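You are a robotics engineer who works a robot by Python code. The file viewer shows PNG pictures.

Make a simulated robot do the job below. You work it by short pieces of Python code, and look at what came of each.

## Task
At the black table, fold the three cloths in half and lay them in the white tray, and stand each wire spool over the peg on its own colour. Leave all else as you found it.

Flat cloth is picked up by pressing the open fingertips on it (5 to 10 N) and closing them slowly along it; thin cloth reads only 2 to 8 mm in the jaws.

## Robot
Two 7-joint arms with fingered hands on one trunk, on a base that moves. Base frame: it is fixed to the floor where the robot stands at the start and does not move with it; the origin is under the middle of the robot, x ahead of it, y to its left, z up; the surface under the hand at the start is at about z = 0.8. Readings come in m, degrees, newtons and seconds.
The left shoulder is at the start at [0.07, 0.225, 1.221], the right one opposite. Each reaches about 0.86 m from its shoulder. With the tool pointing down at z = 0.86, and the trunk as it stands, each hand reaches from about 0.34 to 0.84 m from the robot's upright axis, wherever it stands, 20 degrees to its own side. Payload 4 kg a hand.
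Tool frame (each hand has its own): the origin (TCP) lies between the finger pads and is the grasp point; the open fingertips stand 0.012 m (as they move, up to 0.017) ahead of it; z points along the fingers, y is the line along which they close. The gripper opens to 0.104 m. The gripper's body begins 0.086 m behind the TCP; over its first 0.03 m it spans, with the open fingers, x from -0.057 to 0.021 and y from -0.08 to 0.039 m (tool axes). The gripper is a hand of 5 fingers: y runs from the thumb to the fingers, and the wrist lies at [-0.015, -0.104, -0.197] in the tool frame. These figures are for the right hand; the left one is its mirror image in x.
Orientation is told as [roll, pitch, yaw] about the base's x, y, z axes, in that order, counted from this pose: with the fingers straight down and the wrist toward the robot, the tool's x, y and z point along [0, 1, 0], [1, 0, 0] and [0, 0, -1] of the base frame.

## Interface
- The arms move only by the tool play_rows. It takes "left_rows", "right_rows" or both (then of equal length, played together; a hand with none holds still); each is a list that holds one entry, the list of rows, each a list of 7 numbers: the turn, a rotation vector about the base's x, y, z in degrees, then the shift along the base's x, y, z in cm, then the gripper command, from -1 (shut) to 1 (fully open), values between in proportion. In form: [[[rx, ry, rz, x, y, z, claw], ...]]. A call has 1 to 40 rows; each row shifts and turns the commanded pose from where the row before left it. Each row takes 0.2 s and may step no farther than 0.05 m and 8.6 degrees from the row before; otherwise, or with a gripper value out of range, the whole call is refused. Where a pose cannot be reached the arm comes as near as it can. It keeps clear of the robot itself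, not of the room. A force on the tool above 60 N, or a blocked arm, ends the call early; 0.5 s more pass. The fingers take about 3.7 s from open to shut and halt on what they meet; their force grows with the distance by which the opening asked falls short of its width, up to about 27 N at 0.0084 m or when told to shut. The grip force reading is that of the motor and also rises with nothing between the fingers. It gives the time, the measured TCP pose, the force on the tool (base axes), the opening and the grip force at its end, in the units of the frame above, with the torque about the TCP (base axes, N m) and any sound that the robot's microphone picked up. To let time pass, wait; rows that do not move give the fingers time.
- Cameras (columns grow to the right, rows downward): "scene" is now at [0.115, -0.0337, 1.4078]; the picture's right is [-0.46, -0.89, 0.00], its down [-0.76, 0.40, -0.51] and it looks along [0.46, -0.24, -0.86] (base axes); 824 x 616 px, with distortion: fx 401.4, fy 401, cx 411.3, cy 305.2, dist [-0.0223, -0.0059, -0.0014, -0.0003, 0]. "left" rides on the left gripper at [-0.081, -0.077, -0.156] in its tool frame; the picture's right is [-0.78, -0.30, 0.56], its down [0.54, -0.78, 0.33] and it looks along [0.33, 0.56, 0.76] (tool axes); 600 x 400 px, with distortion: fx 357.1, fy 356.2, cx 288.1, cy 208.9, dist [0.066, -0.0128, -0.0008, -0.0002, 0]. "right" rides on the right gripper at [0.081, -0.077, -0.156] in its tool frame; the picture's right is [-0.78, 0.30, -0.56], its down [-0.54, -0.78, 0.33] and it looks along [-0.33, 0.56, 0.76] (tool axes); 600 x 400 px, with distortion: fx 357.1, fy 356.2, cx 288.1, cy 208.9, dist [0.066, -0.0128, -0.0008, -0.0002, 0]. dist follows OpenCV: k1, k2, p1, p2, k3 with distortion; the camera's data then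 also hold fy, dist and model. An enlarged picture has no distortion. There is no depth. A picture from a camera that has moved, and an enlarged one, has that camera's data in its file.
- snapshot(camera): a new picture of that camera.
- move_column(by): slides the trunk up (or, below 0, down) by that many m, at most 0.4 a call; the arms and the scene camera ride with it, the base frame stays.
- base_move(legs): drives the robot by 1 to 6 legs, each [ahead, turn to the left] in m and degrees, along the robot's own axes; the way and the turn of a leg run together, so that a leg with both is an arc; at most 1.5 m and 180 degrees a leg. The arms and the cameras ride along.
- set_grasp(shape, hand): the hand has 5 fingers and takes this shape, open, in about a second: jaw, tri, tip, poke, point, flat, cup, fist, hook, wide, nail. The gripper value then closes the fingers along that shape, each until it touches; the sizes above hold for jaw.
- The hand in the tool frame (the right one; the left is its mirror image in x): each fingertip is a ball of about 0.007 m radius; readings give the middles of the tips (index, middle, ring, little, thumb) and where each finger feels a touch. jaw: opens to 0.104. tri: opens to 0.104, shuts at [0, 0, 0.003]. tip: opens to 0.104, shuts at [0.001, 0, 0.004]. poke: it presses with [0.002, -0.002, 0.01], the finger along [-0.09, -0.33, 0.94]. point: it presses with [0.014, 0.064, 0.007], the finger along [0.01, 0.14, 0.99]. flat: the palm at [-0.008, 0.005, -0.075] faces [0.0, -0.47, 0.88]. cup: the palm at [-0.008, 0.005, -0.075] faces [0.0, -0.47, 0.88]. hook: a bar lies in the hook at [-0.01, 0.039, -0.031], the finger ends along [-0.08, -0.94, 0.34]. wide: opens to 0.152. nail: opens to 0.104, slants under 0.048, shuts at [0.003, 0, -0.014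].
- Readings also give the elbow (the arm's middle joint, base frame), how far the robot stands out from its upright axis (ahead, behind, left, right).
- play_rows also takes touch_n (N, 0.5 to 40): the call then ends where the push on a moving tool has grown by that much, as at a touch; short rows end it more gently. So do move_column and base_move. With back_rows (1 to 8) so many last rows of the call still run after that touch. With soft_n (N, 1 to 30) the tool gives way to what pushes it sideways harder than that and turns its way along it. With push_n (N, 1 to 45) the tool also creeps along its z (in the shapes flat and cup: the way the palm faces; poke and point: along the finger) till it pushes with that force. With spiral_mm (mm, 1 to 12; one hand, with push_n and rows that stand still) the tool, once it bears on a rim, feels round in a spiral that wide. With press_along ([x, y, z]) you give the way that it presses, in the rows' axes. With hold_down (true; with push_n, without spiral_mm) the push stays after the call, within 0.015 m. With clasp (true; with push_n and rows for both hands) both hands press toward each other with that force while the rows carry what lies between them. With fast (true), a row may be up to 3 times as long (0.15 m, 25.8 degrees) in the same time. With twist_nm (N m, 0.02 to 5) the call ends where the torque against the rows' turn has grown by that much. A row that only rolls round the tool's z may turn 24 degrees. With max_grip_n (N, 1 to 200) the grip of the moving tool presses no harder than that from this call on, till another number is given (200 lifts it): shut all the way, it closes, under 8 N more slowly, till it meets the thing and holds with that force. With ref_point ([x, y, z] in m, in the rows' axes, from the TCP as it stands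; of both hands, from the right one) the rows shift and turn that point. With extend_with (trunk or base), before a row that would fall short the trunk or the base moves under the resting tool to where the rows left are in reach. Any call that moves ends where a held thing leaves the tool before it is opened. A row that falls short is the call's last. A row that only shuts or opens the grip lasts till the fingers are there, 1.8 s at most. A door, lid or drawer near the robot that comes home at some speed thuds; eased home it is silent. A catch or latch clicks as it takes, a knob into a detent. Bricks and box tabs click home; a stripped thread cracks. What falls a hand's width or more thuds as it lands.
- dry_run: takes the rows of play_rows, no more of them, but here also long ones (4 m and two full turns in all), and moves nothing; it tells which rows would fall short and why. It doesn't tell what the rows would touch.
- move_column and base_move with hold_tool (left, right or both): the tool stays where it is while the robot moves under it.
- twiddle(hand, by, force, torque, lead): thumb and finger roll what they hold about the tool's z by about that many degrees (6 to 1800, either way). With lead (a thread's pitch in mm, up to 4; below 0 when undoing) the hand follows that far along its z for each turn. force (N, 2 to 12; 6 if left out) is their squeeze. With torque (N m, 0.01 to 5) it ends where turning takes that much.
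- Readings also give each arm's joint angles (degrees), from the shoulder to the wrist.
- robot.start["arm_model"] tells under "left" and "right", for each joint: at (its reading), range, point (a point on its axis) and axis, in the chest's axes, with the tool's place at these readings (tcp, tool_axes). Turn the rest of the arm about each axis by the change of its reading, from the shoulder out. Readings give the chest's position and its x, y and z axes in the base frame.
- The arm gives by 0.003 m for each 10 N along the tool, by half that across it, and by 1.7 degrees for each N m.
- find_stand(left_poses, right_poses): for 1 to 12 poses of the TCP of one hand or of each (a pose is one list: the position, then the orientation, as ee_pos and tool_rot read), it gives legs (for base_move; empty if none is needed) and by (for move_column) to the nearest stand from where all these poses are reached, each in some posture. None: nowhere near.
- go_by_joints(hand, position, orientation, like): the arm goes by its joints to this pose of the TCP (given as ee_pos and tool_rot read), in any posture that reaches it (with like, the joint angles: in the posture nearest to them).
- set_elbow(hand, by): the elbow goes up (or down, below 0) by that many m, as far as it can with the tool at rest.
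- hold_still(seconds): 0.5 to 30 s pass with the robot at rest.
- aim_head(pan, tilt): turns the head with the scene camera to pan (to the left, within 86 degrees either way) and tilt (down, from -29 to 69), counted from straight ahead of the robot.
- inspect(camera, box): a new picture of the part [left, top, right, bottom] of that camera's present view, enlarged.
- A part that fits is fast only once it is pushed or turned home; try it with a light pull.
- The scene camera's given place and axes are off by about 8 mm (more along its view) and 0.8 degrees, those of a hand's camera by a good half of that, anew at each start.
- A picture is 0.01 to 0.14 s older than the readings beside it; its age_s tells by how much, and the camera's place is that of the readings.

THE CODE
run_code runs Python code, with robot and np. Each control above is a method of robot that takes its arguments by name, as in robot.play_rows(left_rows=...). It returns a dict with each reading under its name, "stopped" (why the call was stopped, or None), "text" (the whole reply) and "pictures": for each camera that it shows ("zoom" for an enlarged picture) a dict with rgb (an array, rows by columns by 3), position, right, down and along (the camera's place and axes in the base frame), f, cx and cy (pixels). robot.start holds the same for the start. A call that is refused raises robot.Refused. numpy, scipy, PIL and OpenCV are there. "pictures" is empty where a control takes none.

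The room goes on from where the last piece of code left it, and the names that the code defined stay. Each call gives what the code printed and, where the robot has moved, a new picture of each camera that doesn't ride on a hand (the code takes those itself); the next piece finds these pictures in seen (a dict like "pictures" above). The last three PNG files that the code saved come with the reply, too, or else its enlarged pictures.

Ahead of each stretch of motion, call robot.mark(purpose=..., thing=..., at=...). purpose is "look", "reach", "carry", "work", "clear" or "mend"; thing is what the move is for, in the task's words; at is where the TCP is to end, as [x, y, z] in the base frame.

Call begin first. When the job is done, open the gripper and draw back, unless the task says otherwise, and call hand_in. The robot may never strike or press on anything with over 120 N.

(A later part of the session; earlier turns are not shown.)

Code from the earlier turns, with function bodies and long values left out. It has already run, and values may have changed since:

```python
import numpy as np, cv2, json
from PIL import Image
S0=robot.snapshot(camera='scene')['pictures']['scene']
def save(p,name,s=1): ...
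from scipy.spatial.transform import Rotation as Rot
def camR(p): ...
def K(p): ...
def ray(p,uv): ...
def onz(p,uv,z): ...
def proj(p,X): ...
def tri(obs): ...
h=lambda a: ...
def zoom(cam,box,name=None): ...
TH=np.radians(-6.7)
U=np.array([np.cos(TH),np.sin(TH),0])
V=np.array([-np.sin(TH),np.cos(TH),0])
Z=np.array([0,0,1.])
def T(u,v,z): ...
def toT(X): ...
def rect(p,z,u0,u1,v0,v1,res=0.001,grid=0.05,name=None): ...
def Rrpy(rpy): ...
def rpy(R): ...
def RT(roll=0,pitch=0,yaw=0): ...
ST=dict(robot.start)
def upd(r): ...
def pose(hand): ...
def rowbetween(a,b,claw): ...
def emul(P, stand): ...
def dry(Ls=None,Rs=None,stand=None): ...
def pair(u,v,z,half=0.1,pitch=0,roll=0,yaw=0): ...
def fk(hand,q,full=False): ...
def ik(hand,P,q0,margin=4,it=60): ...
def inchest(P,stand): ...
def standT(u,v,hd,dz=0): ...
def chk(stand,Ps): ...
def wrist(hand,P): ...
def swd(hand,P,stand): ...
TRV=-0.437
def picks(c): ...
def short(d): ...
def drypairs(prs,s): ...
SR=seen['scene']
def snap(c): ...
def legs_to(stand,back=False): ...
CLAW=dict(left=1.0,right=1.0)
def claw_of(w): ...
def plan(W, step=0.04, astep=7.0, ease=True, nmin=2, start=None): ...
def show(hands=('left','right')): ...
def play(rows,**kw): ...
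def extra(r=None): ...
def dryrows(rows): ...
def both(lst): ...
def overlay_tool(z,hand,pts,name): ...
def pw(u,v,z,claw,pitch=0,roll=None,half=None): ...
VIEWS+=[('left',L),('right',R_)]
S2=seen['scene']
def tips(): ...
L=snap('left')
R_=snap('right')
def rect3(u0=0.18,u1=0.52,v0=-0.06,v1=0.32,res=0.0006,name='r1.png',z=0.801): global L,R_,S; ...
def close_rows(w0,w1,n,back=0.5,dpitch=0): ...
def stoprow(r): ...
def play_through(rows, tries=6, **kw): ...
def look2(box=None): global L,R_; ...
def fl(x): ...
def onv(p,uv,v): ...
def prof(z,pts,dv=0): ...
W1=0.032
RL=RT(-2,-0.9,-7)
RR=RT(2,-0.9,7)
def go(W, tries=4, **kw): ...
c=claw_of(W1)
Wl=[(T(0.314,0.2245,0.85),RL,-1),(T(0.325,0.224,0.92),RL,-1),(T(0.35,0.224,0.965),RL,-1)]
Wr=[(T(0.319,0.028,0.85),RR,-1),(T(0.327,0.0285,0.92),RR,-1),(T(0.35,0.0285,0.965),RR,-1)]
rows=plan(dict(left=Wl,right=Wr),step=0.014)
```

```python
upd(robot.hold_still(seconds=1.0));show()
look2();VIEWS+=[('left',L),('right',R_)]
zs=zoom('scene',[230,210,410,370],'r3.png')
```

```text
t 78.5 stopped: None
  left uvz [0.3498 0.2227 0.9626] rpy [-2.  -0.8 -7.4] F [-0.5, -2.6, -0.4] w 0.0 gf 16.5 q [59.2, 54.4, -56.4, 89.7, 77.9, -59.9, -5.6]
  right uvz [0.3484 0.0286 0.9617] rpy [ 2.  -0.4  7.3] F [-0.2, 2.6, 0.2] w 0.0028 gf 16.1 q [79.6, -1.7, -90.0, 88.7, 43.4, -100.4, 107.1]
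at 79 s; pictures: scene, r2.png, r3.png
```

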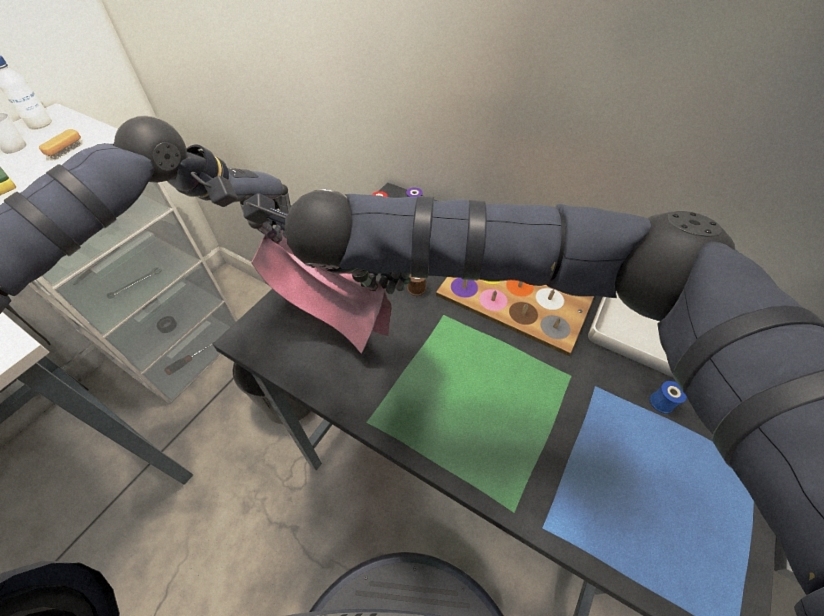

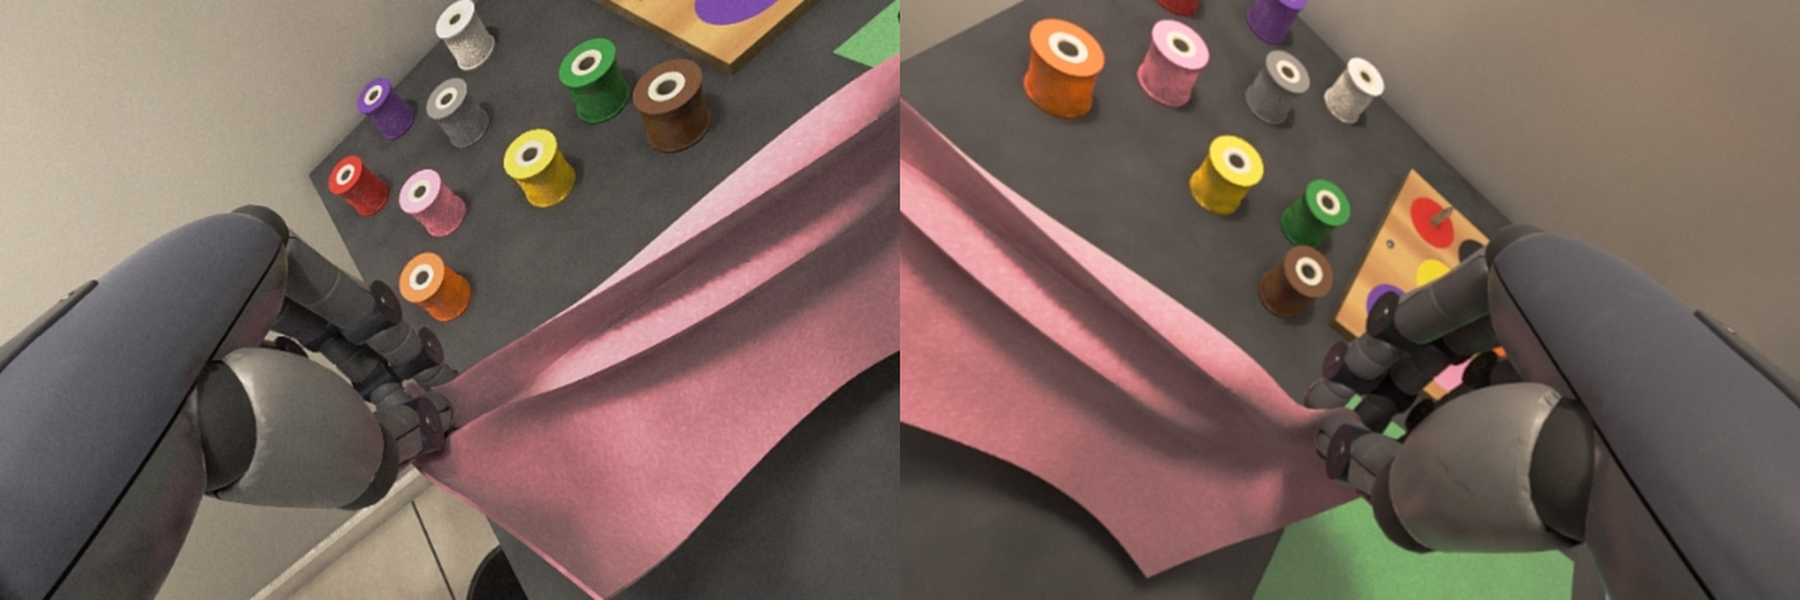

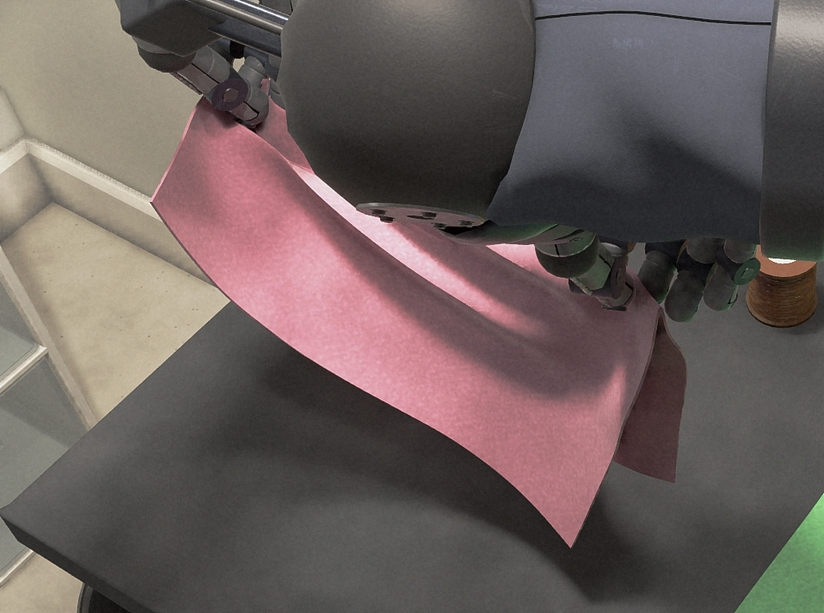

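```python
g=lambda a:(np.array(a,float)+0.5)/1.5-0.5
X,e=tri([(zs,(152,204)),(L,g((604,602)))]);print('near left',toT(X),e)
X,e=tri([(zs,(572,547)),(R_,g((1148-900,577)))]);print('near right',toT(X),e)
for vv in(0.0,0.01,0.02): print('far right if v=',vv,onv(zs,(675,482),vv))
```

```text
near left [0.2739 0.197  0.9814] [0.0006526646668751977, 0.0006526646668752679]
near right [0.2937 0.0246 0.8441] [0.0015139451115700306, 0.0015139451115699942]
far right if v= 0.0 [0.3405 0.     0.8561]
far right if v= 0.01 [0.3535 0.01   0.8316]
far right if v= 0.02 [0.3664 0.02   0.8071]
at 79 s; pictures: none, as the robot has not moved
```

```python
zoom('scene',[240,205,320,285],'a.png')
zoom('left',[240,230,480,400],'b.png')
zoom('scene',[335,260,425,360],'c.png')
o,d=ray(zs,(152,204));o2,d2=ray(L,g((604,602)))
print(toT(o),toT(o2),np.degrees(np.arccos(d@d2)))
for z in(0.86,0.9,0.94,0.98): print(toT(o+d*(z-o[2])/d[2]),toT(o2+d2*(z-o2[2])/d2[2]))
```

```text
[ 0.0444 -0.2287  1.4166] [0.26   0.1581 1.1186] 31.529846069720023
[0.3386 0.3153 0.86  ] [0.2852 0.2321 0.86  ]
[0.3175 0.2762 0.9   ] [0.2813 0.2207 0.9   ]
[0.2963 0.2371 0.94  ] [0.2774 0.2092 0.94  ]
[0.2752 0.198  0.98  ] [0.2735 0.1978 0.98  ]
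at 79 s; pictures: a.png, b.png, c.png
```

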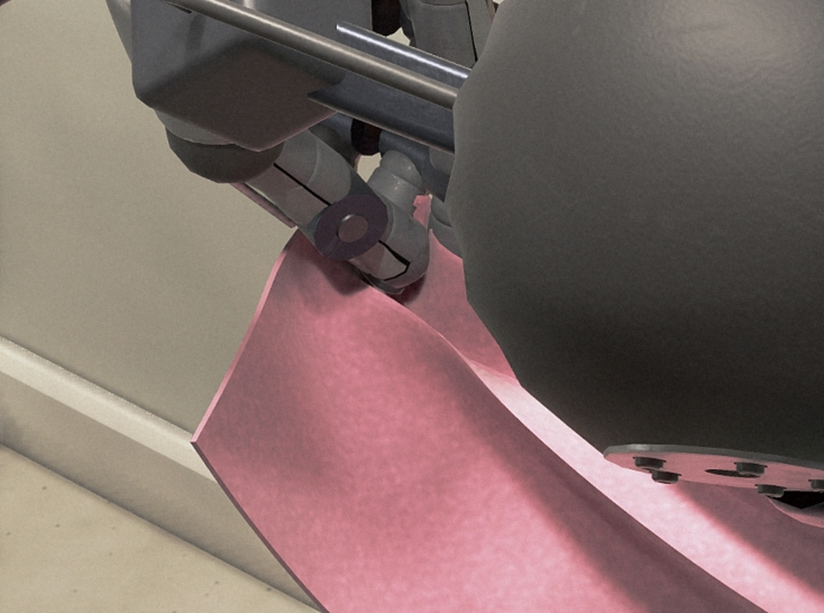

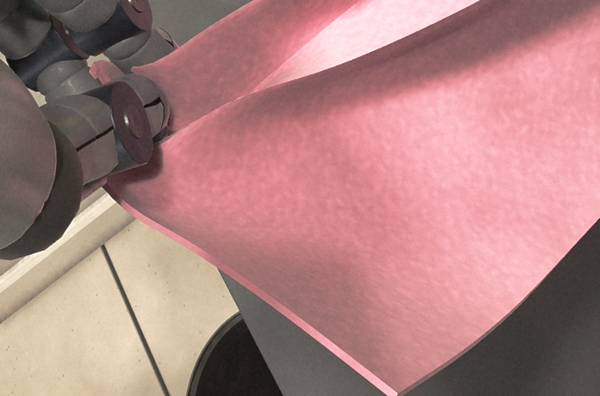

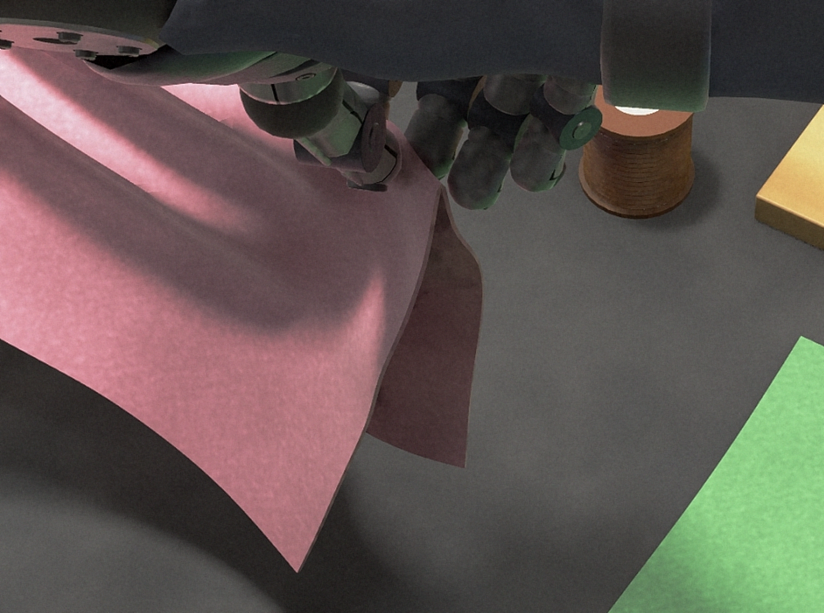

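```python
def RH(hand,pitch,roll=2,yaw=7):
    s=-1 if hand=='left' else 1
    # lean and yaw of the hand first, then a common pitch about the fold line
    return Rot.from_rotvec(V*np.radians(pitch)).as_matrix()@RT(s*roll,-0.9,s*yaw)
def PP(u,v,z,pitch=0,claw=-1,half=0.097): return (T(u,v+half,z),RH('left',pitch),claw),(T(u,v-half,z),RH('right',pitch),claw)
lay=[PP(0.57,TRV,0.975,-8),PP(0.59,TRV,0.905,-8),PP(0.66,TRV,0.875,-10),PP(0.707,TRV,0.825,-12),PP(0.69,TRV,0.9,-12)]
bx,by,bh=ST['robot x, y, heading'];print(toT([bx,by,0]),bh-np.degrees(TH))
def standafter(legs):
    x,y,hd=ST['robot x, y, heading']
    for a,t in legs:
        for i in range(50):
            hd+=t/100;x+=a/50*np.cos(np.radians(hd));y+=a/50*np.sin(np.radians(hd));hd+=t/100
    return (x,y,hd,0)
for legs in([[0,-31]],[[0.02,-31]],[[0.03,-33]],[[0.04,-35]],[[0,-37],[0.03,0]]):
    s=standafter(legs)
    gp=[PP(0.32,-0.164,0.812),PP(0.36,-0.164,0.92),PP(0.39,-0.164,0.96),PP(0.324,-0.457,0.812),PP(0.36,-0.457,0.92),PP(0.39,-0.457,0.96)]
    print(legs,toT([s[0],s[1],0]),np.round([swd(hh,P,s) for pr in lay for hh,P in zip(('left','right'),pr)],3),np.round([swd(hh,P,s) for pr in gp for hh,P in zip(('left','right'),pr)],3))
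    print(drypairs(lay,s))
```

```text
[-0.0675 -0.2917  0.    ] 26.8
[[0, -31]] [-0.0675 -0.2917  0.    ] [0.487 0.462 0.518 0.497 0.583 0.568 0.636 0.624 0.598 0.585] [0.295 0.387 0.264 0.368 0.279 0.382 0.388 0.325 0.363 0.299 0.374 0.315]
{'every row is in reach': ''}
[[0.02, -31]] [-0.0482 -0.2878  0.    ] [0.472 0.444 0.503 0.479 0.568 0.55  0.621 0.607 0.583 0.567] [0.281 0.374 0.246 0.352 0.26  0.364 0.381 0.312 0.354 0.282 0.363 0.298]
{'every row is in reach': ''}
[[0.03, -33]] [-0.0384 -0.2864  0.    ] [0.456 0.442 0.488 0.477 0.552 0.548 0.606 0.605 0.567 0.565] [0.271 0.373 0.231 0.351 0.244 0.363 0.372 0.311 0.342 0.281 0.351 0.296]
{'every row is in reach': ''}
[[0.04, -35]] [-0.0287 -0.2853  0.    ] [0.44  0.44  0.473 0.475 0.537 0.546 0.59  0.604 0.551 0.563] [0.261 0.372 0.216 0.35  0.228 0.362 0.363 0.31  0.33  0.279 0.338 0.295]
{'every row is in reach': ''}
[[0, -37], [0.03, 0]] [-0.038 -0.297  0.   ] [0.434 0.456 0.467 0.491 0.532 0.562 0.586 0.619 0.546 0.579] [0.265 0.39  0.221 0.37  0.233 0.383 0.353 0.32  0.32  0.292 0.328 0.308]
{'every row is in reach': ''}
at 79 s; pictures: scene
```

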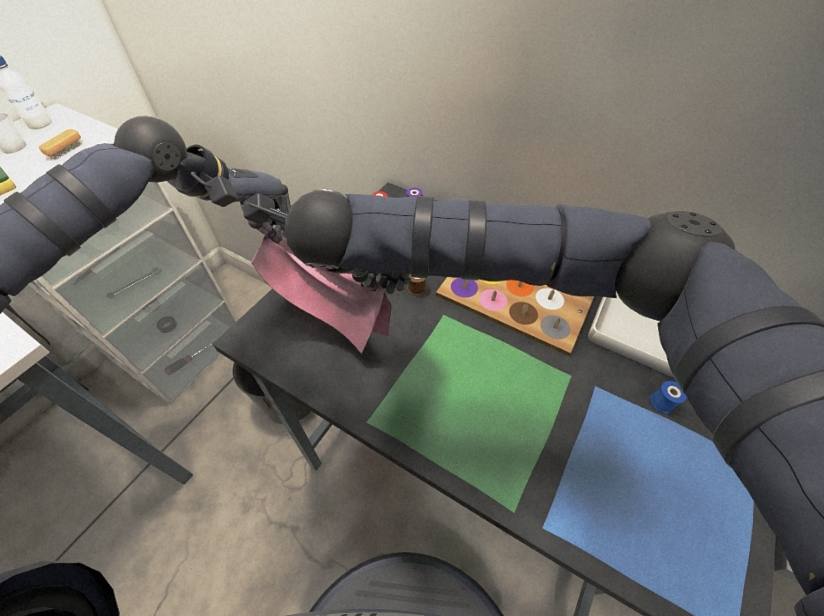

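```python
X,e=tri([(S0,h((1449,53))),(SR,(195,148))]);print('shelf front-left lower corner',toT(X),e)
robot.mark(purpose='carry',thing='pink cloth',at=list(T(0.707,TRV+0.097,0.825)))
rl=[fl([0,0,0]+list(Z*dz+U*du-V*0.04)+[-1]) for dz,du in((0.6,0.3),(1.3,0.7),(0.7,0.4))]
rr=[fl([0,0,0]+list(Z*dz+U*du+V*0.04)+[-1]) for dz,du in((0.6,0.3),(1.3,0.7),(0.7,0.4))]
play(dict(left=rl,right=rr));show()
r=upd(robot.base_move(legs=[[0.015,-32]]));show();print(ST['robot x, y, heading'])
look2()
```

```text
shelf front-left lower corner [ 0.5504 -0.6653  1.136 ] [0.003080870239990718, 0.0030808702399905885]
t 79.6 stopped: None
  left uvz [0.3639 0.2218 0.9887] rpy [-2.  -0.7 -7.3] F [-0.1, -2.2, -0.6] w 0.0 gf 16.2 q [62.7, 52.1, -55.8, 87.7, 78.1, -63.5, -5.2]
  right uvz [0.3629 0.0289 0.9884] rpy [ 2.  -0.4  7.3] F [0.5, 0.4, -1.8] w 0.0028 gf 15.5 q [81.8, -0.8, -87.4, 88.0, 45.0, -101.1, 104.1]
t 81.7 stopped: None
  left uvz [ 0.5859 -0.0813  0.9884] rpy [ -2.   -0.8 -39.2] F [-0.2, -1.6, -1.3] w 0.0 gf 15.7 q [62.6, 52.1, -55.7, 87.8, 78.0, -63.4, -5.1]
  right uvz [ 0.4833 -0.2438  0.9879] rpy [  2.   -0.3 -24.5] F [0.3, 0.5, -0.4] w 0.0028 gf 16.4 q [81.7, -0.8, -87.3, 88.0, 44.9, -101.1, 104.1]
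[-0.0911, -0.2827, -11.8]
at 82 s; pictures: scene, r2.png
```

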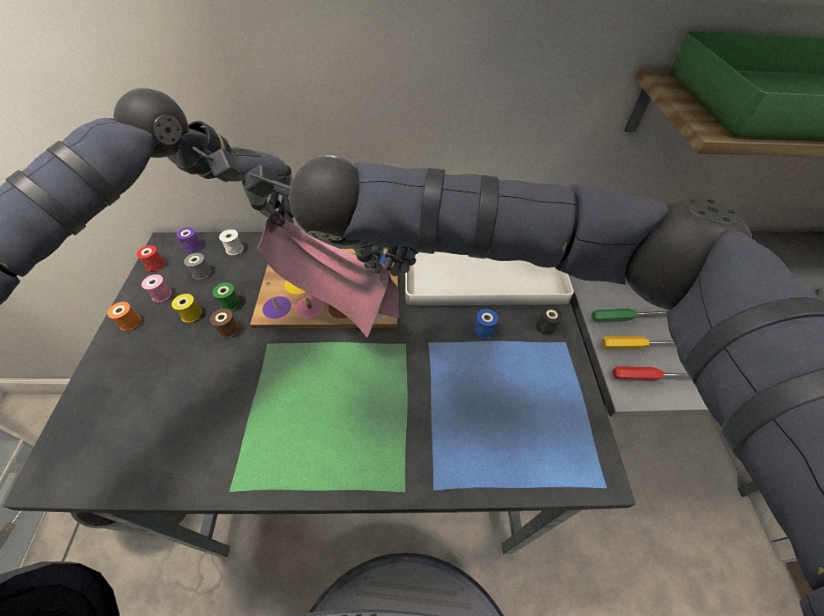

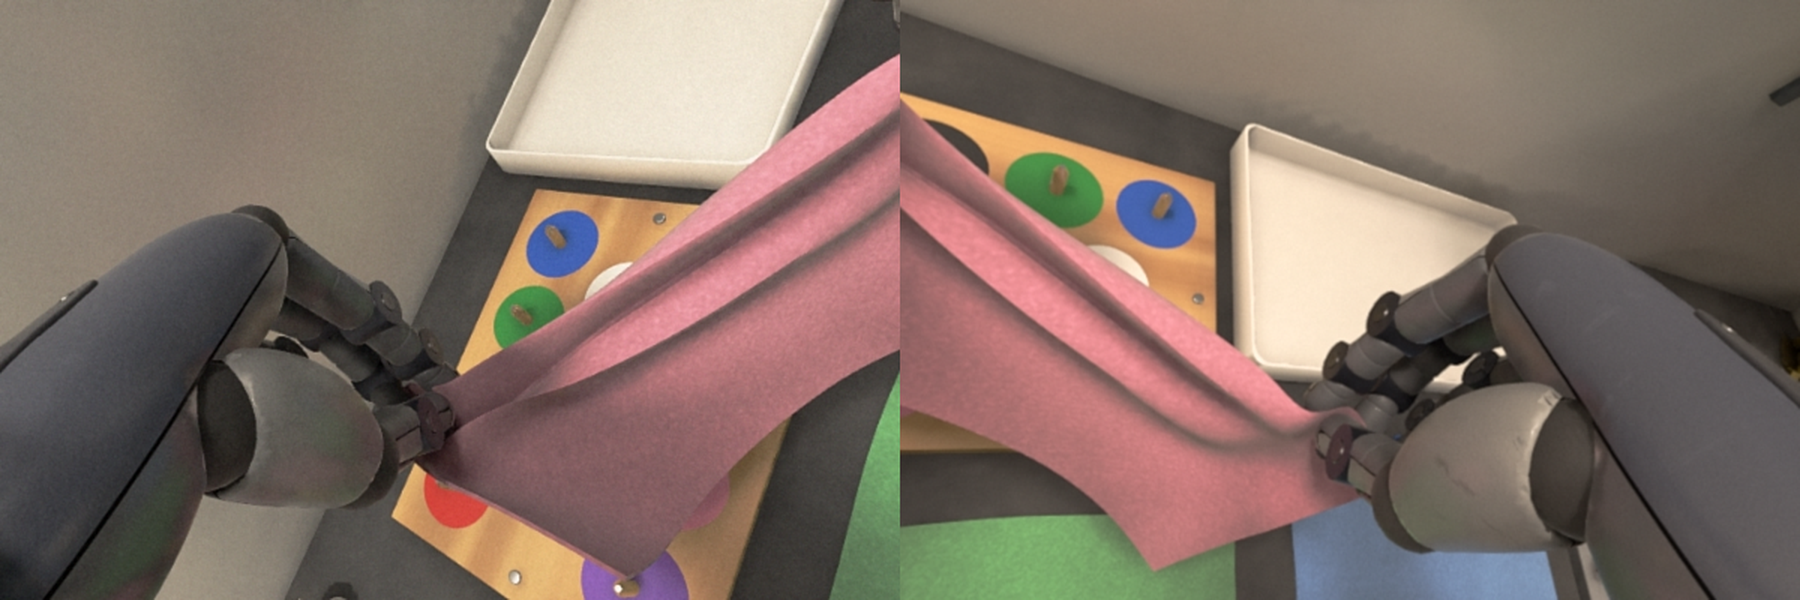

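```python
S5=seen['scene'];VIEWS+=[('scene',S5),('left',L),('right',R_)]
rect(S2,0.83,0.5,0.8,-0.65,-0.25,res=0.0005,name='a.png')
rect(R_,0.83,0.5,0.8,-0.65,-0.25,res=0.0005,name='b.png')
Image.fromarray(np.hstack([np.array(Image.open(n)) for n in('a.png','b.png')])).save('r1.png')
def rigid_to(targetL,targetR,n=5,claw=-1):
    pl,Rl=pose('left');pr,Rr=pose('right')
    c0=(pl+pr)/2;c1=(targetL[0]+targetR[0])/2;d0=pl-pr;d1=targetL[0]-targetR[0]
    a0=np.arctan2(d0[1],d0[0]);a1=np.arctan2(d1[1],d1[0])
    out=[]
    for t in np.linspace(0,1,n+1)[1:]:
        a=a0+(a1-a0)*t;ln=np.linalg.norm(d0[:2])*(1-t)+np.linalg.norm(d1[:2])*t
        d=np.array([np.cos(a)*ln,np.sin(a)*ln,d0[2]*(1-t)+d1[2]*t]);cc=c0+(c1-c0)*t
        sl=lambda A,B:Rot.from_rotvec(Rot.from_matrix(B@A.T).as_rotvec()*t).as_matrix()@A
        out.append(((cc+d/2,sl(Rl,targetL[1]),claw),(cc-d/2,sl(Rr,targetR[1]),claw)))
    return out
TRV=-0.439
tg=PP(0.585,TRV,0.98,-6,half=0.096)
rows=plan(both(rigid_to(*tg)),step=0.025,astep=4);print(len(rows['left']),dryrows(rows))
play(rows);show()
look2([380,150,640,340])
```

```text
15 {'every row is in reach': ''}
t 87.1 stopped: None
  left uvz [ 0.5852 -0.3445  0.9806] rpy [-1.2 -6.8 -7.1] F [0.1, -1.5, 0.5] w 0.0 gf 15.8 q [66.2, 15.1, -67.2, 87.4, 27.8, -81.3, 61.0]
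  right uvz [ 0.5855 -0.536   0.9798] rpy [ 1.5 -7.1  7. ] F [-0.7, 1.3, 0.7] w 0.0028 gf 16.0 q [82.0, 45.5, -88.7, 92.5, 54.6, -50.8, 47.2]
at 88 s; pictures: scene, r1.png, r2.png, r3.png
```

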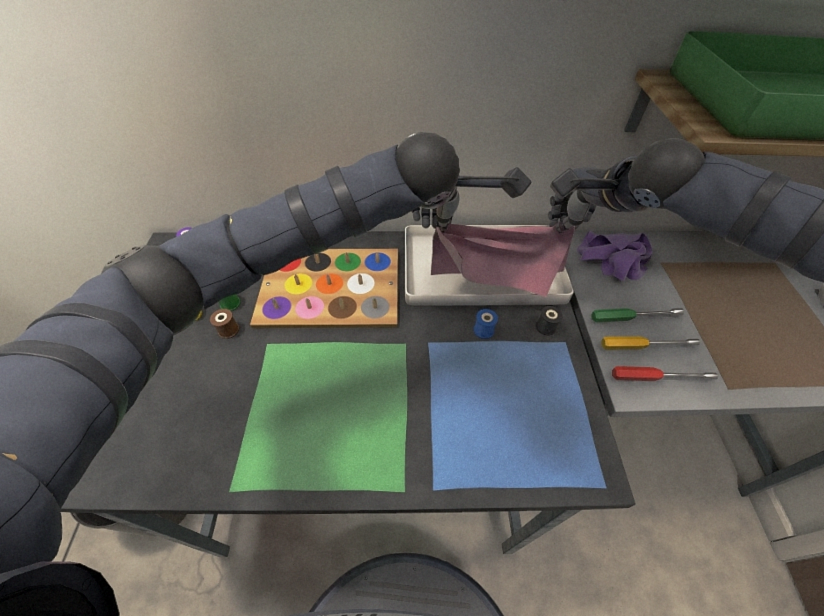

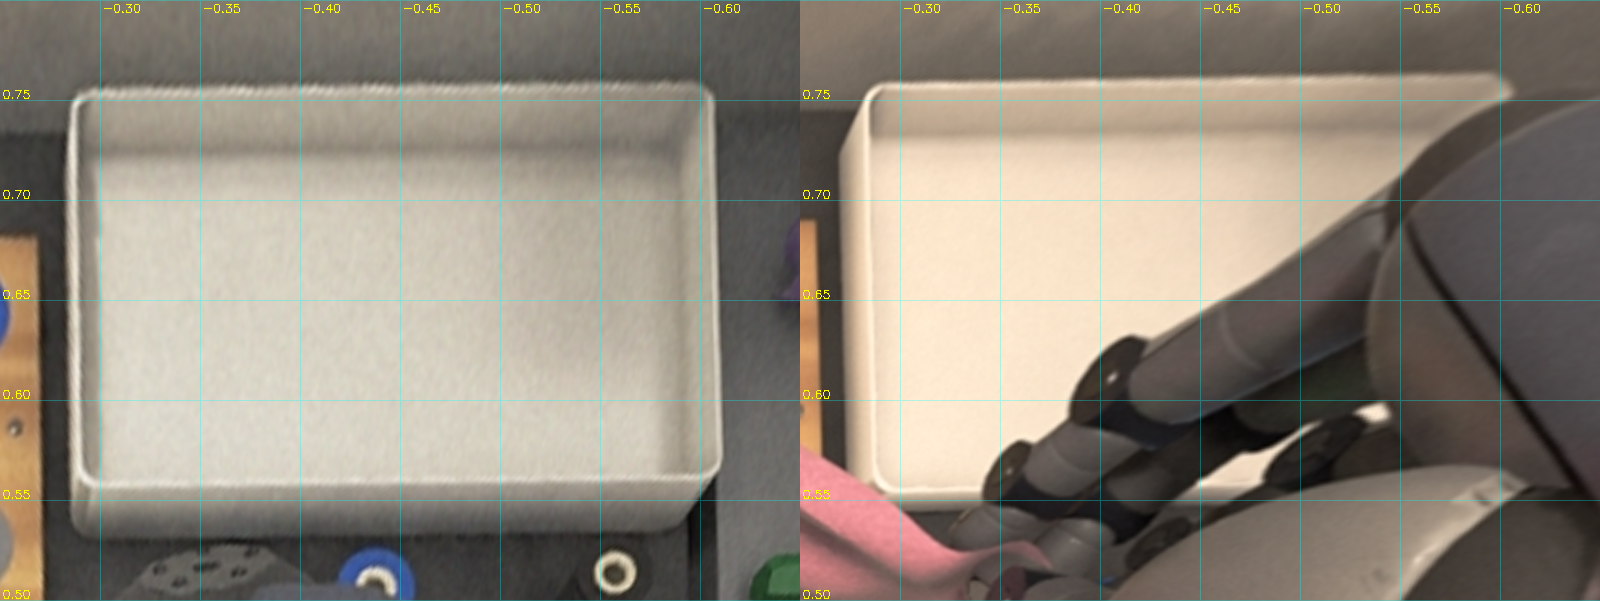

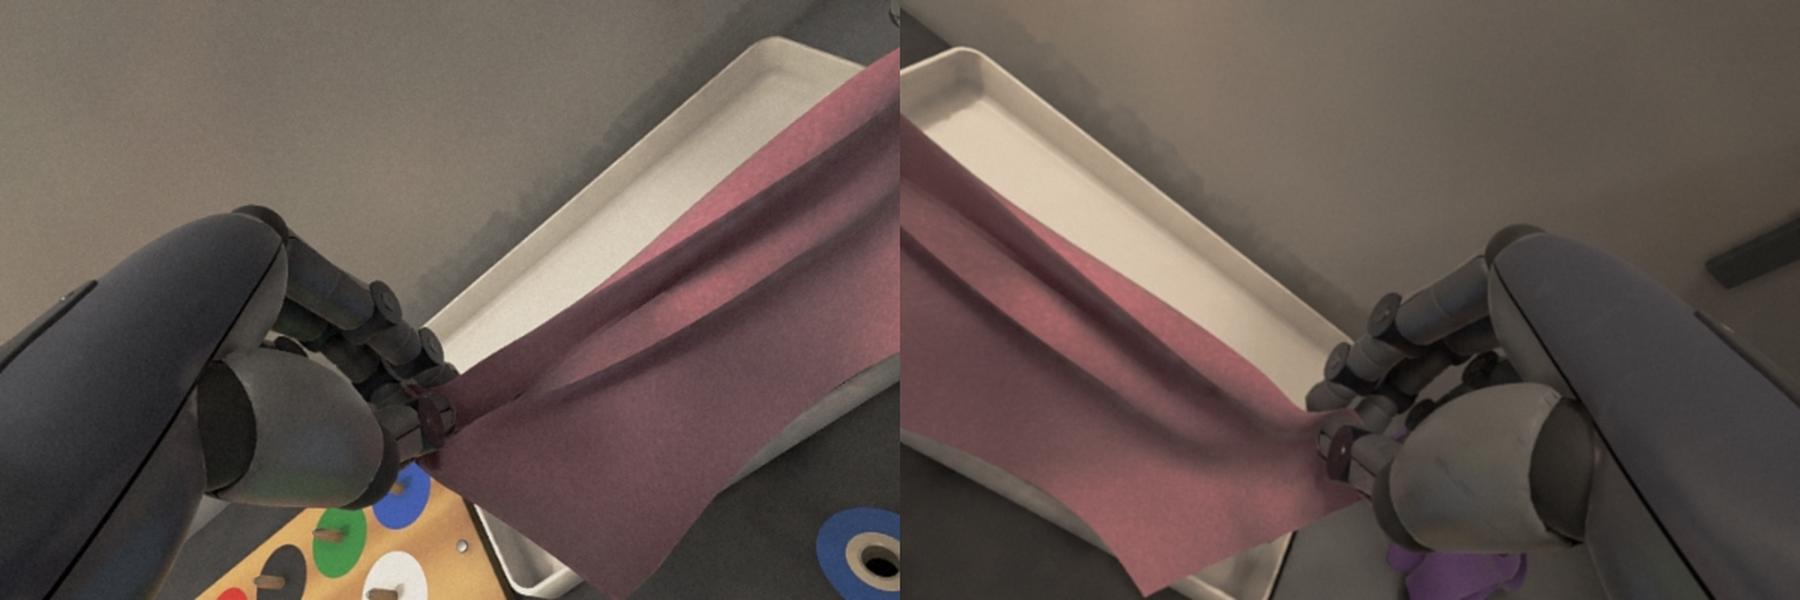

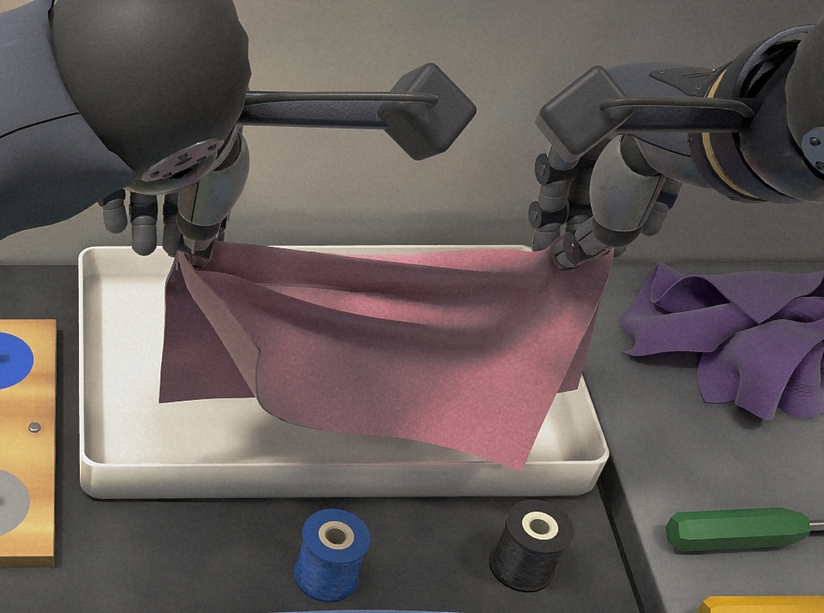

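```python
zs=zoom('scene',[380,150,640,340])
def onu(p,uv,u):
    o,d=ray(p,uv);return toT(o+d*(u-o@U)/(d@U))
for uu in(0.575,0.59,0.605): print(onu(zs,(160,403),uu),onu(zs,(580,389),uu))
print(toT(tri([(zs,(520,469)),(R_,g((1144-900,596)))])[0]),toT(tri([(zs,(259,349)),(L,g((620,612)))])[0]))
TRV=-0.444
robot.mark(purpose='carry',thing='pink cloth',at=list(T(0.707,TRV+0.096,0.825)))
W=both([PP(0.592,TRV,0.93,-6,half=0.096),PP(0.60,TRV,0.905,-6,half=0.096),PP(0.63,TRV,0.887,-7,half=0.096)])
rows=plan(W,step=0.012);print(len(rows['left']),dryrows(rows))
play(rows);show()
look2([380,170,640,340])
```

```text
[ 0.575  -0.3322  0.8692] [ 0.575  -0.5748  0.8814]
[ 0.59   -0.3332  0.8527] [ 0.59   -0.5832  0.8653]
[ 0.605  -0.3343  0.8362] [ 0.605  -0.5915  0.8491]
[ 0.5372 -0.5405  0.8544] [ 0.5042 -0.3719  0.9864]
12 {'every row is in reach': ''}
t 90.9 stopped: None
  left uvz [ 0.6297 -0.3476  0.8867] rpy [-1.  -7.7 -6.8] F [-0.7, -1.8, 0.4] w 0.0 gf 16.1 q [61.2, 10.7, -70.6, 69.9, 22.0, -65.2, 60.2]
  right uvz [ 0.6295 -0.5391  0.8876] rpy [ 0.9 -7.6  7.1] F [-0.3, -0.4, 1.3] w 0.0026 gf 16.0 q [74.1, 36.9, -91.0, 75.0, 50.7, -38.9, 44.5]
at 91 s; pictures: scene, r2.png, r3.png
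```

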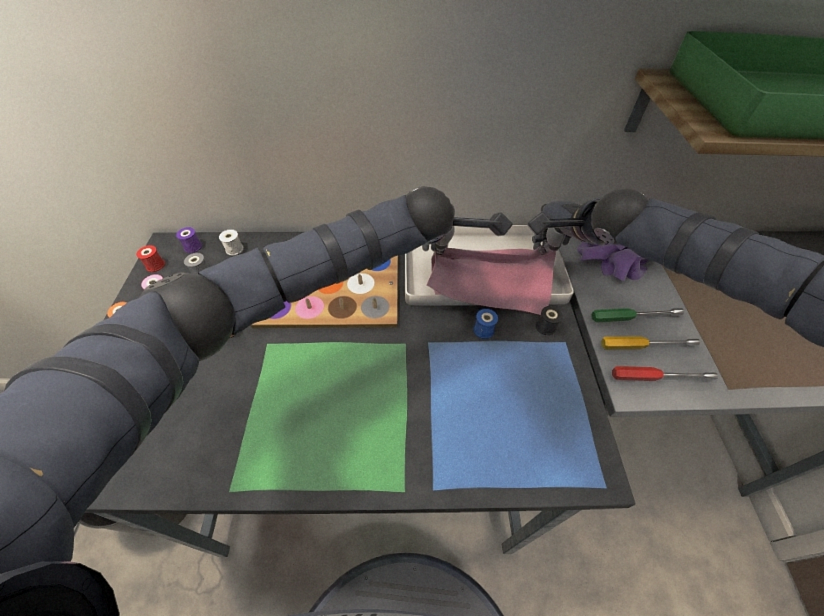

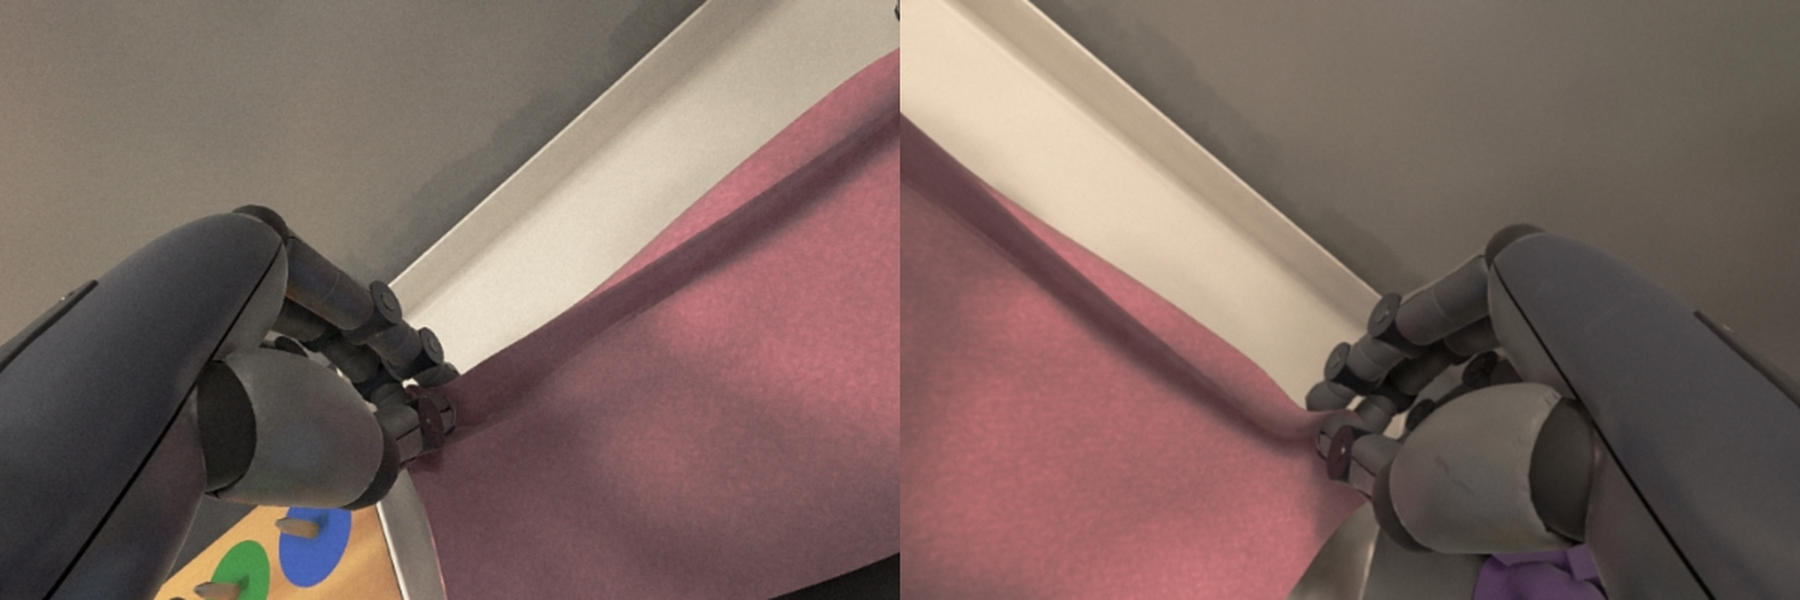

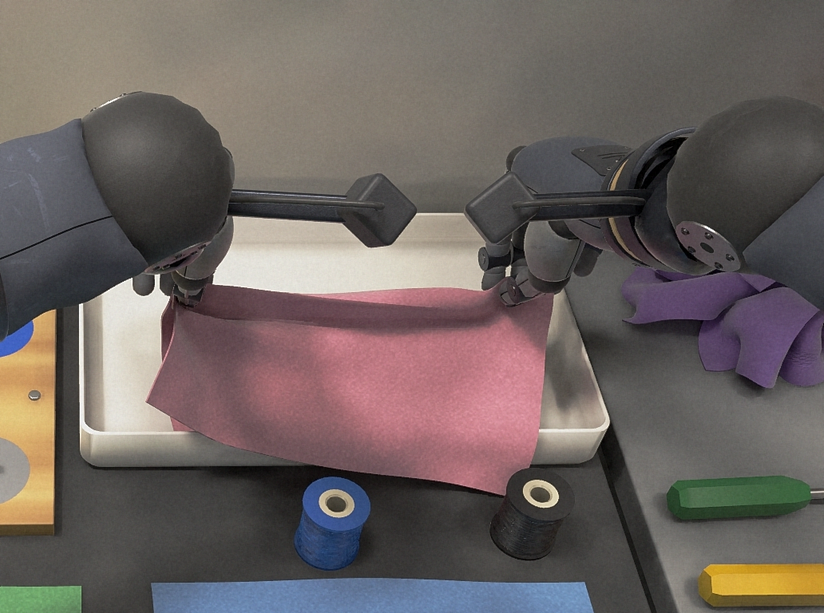

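```python
W=both([PP(0.68,TRV+0.001,0.862,-9,half=0.096),PP(0.707,TRV+0.002,0.84,-10,half=0.096),PP(0.718,TRV+0.002,0.826,-10,half=0.096)])
rows=plan(W,step=0.012);print(len(rows['left']),dryrows(rows))
play(rows);show()
look2([390,190,620,340])
rect3(0.5,0.8,-0.65,-0.25,res=0.0006,z=0.808)
```

```text
12 {'every row is in reach': ''}
t 94.1 stopped: None
  left uvz [ 0.7177 -0.3459  0.8268] rpy [ -0.9 -10.9  -7.6] F [0.3, -1.1, 0.4] w 0.0 gf 16.0 q [66.0, -5.8, -76.6, 23.9, 30.5, -35.1, 50.0]
  right uvz [ 0.7175 -0.5385  0.8261] rpy [  1.  -10.7   7.2] F [1.4, 0.8, 2.3] w 0.0026 gf 16.0 q [68.6, 14.6, -86.4, 30.2, 75.2, -23.6, 8.8]
at 94 s; pictures: scene, r2.png, r3.png
```

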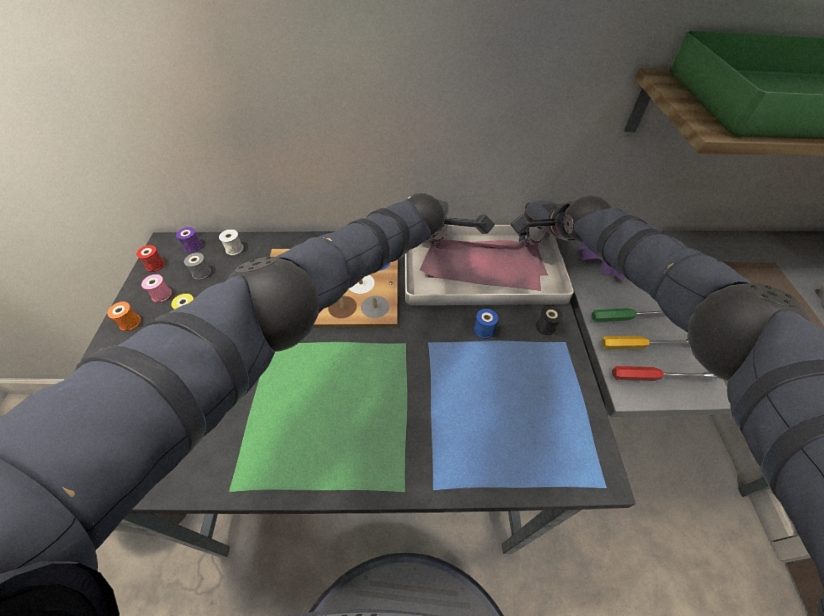

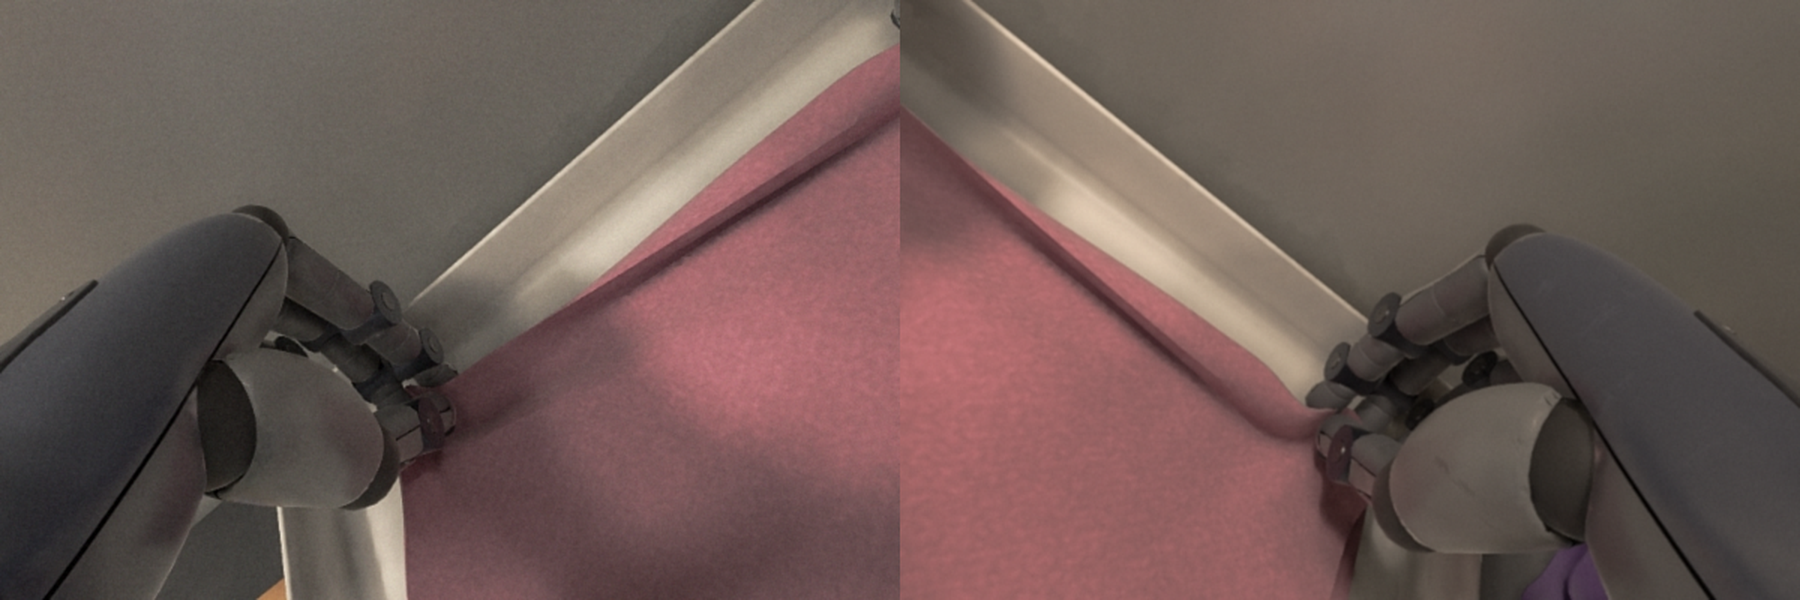

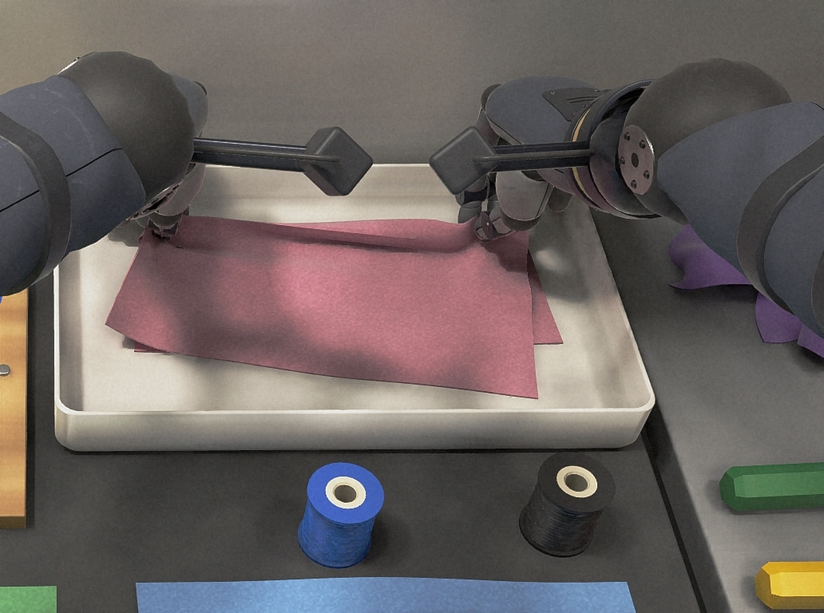

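View /workdir/runs/start0/r1.png

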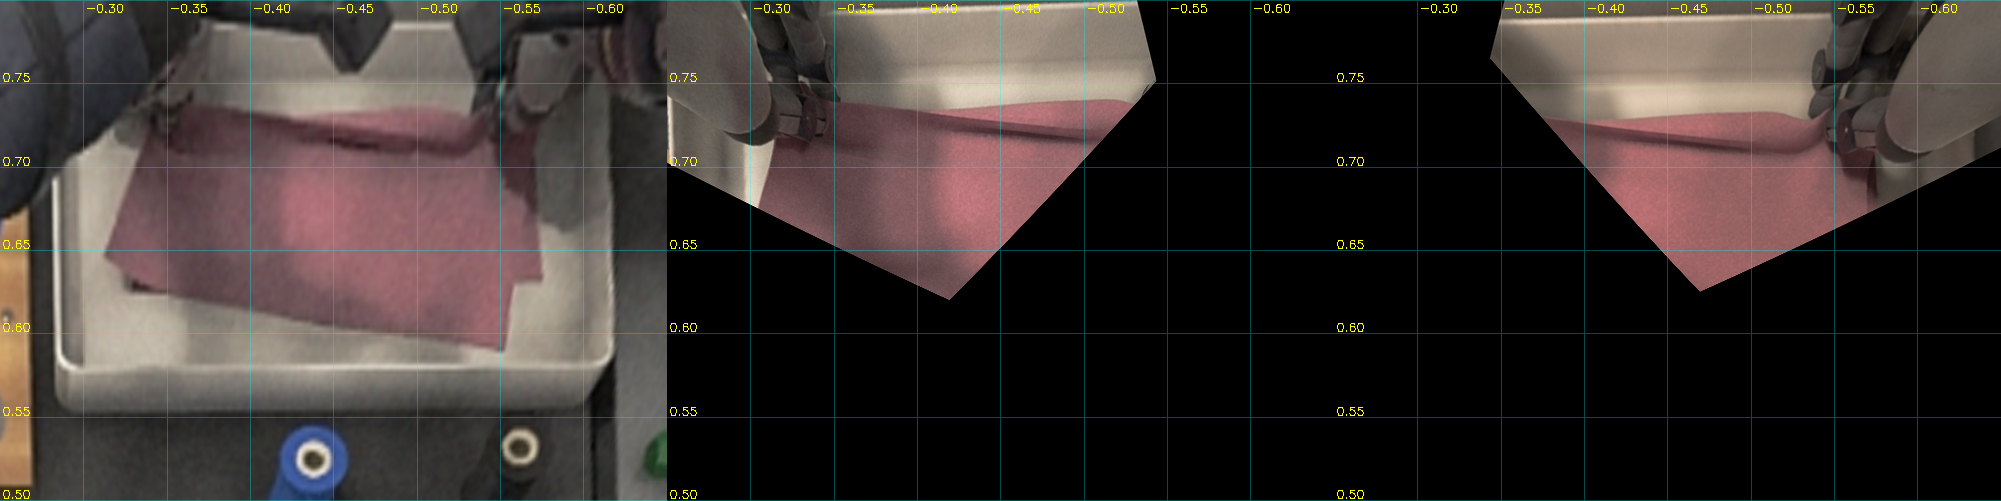

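```python
robot.mark(purpose='clear',thing='pink cloth',at=list(T(0.69,TRV+0.098,0.88)))
c1=claw_of(0.02);c2=claw_of(0.032)
W=both([PP(0.716,TRV+0.002,0.826,-10,claw=claw_of(0.012),half=0.096),PP(0.708,TRV+0.002,0.83,-10,claw=claw_of(0.026),half=0.096),PP(0.70,TRV+0.002,0.85,-10,claw=c2,half=0.097),PP(0.69,TRV+0.002,0.885,-8,claw=c2,half=0.1)])
r1=plan(both([tuple(W[k][0] for k in('left','right')),tuple(W[k][1] for k in('left','right'))]),step=0.002,ease=False)
play(r1);show()
go(dict(left=W['left'][2:],right=W['right'][2:]),step=0.015);show()
look2([390,190,620,340])
rect3(0.5,0.8,-0.65,-0.25,res=0.0006,z=0.808,name='r1.png')
```

```text
t 95.6 stopped: None
  left uvz [ 0.7087 -0.3457  0.8291] rpy [ -1.  -10.9  -6.8] F [0.7, -0.7, -0.4] w 0.0252 gf 0.1 q [65.1, -2.4, -77.3, 32.2, 27.0, -39.6, 55.4]
  right uvz [ 0.7086 -0.5386  0.8292] rpy [  0.4 -11.1   7.2] F [-0.5, -0.2, 1.0] w 0.0238 gf 0.1 q [69.2, 18.6, -89.3, 38.4, 66.6, -23.8, 20.4]
t 97.3 stopped: None
  left uvz [ 0.6898 -0.3418  0.885 ] rpy [-0.6 -8.9 -7.2] F [-0.3, 0.1, 0.1] w 0.032 gf 0.0 q [68.7, 5.8, -78.0, 51.0, 30.7, -52.4, 56.8]
  right uvz [ 0.6899 -0.5419  0.8854] rpy [ 1.2 -8.8  6.9] F [1.0, -0.3, -0.1] w 0.0299 gf 0.0 q [75.0, 26.7, -91.0, 54.2, 63.3, -32.8, 29.5]
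at 97 s; pictures: scene, r2.png, r3.png
```

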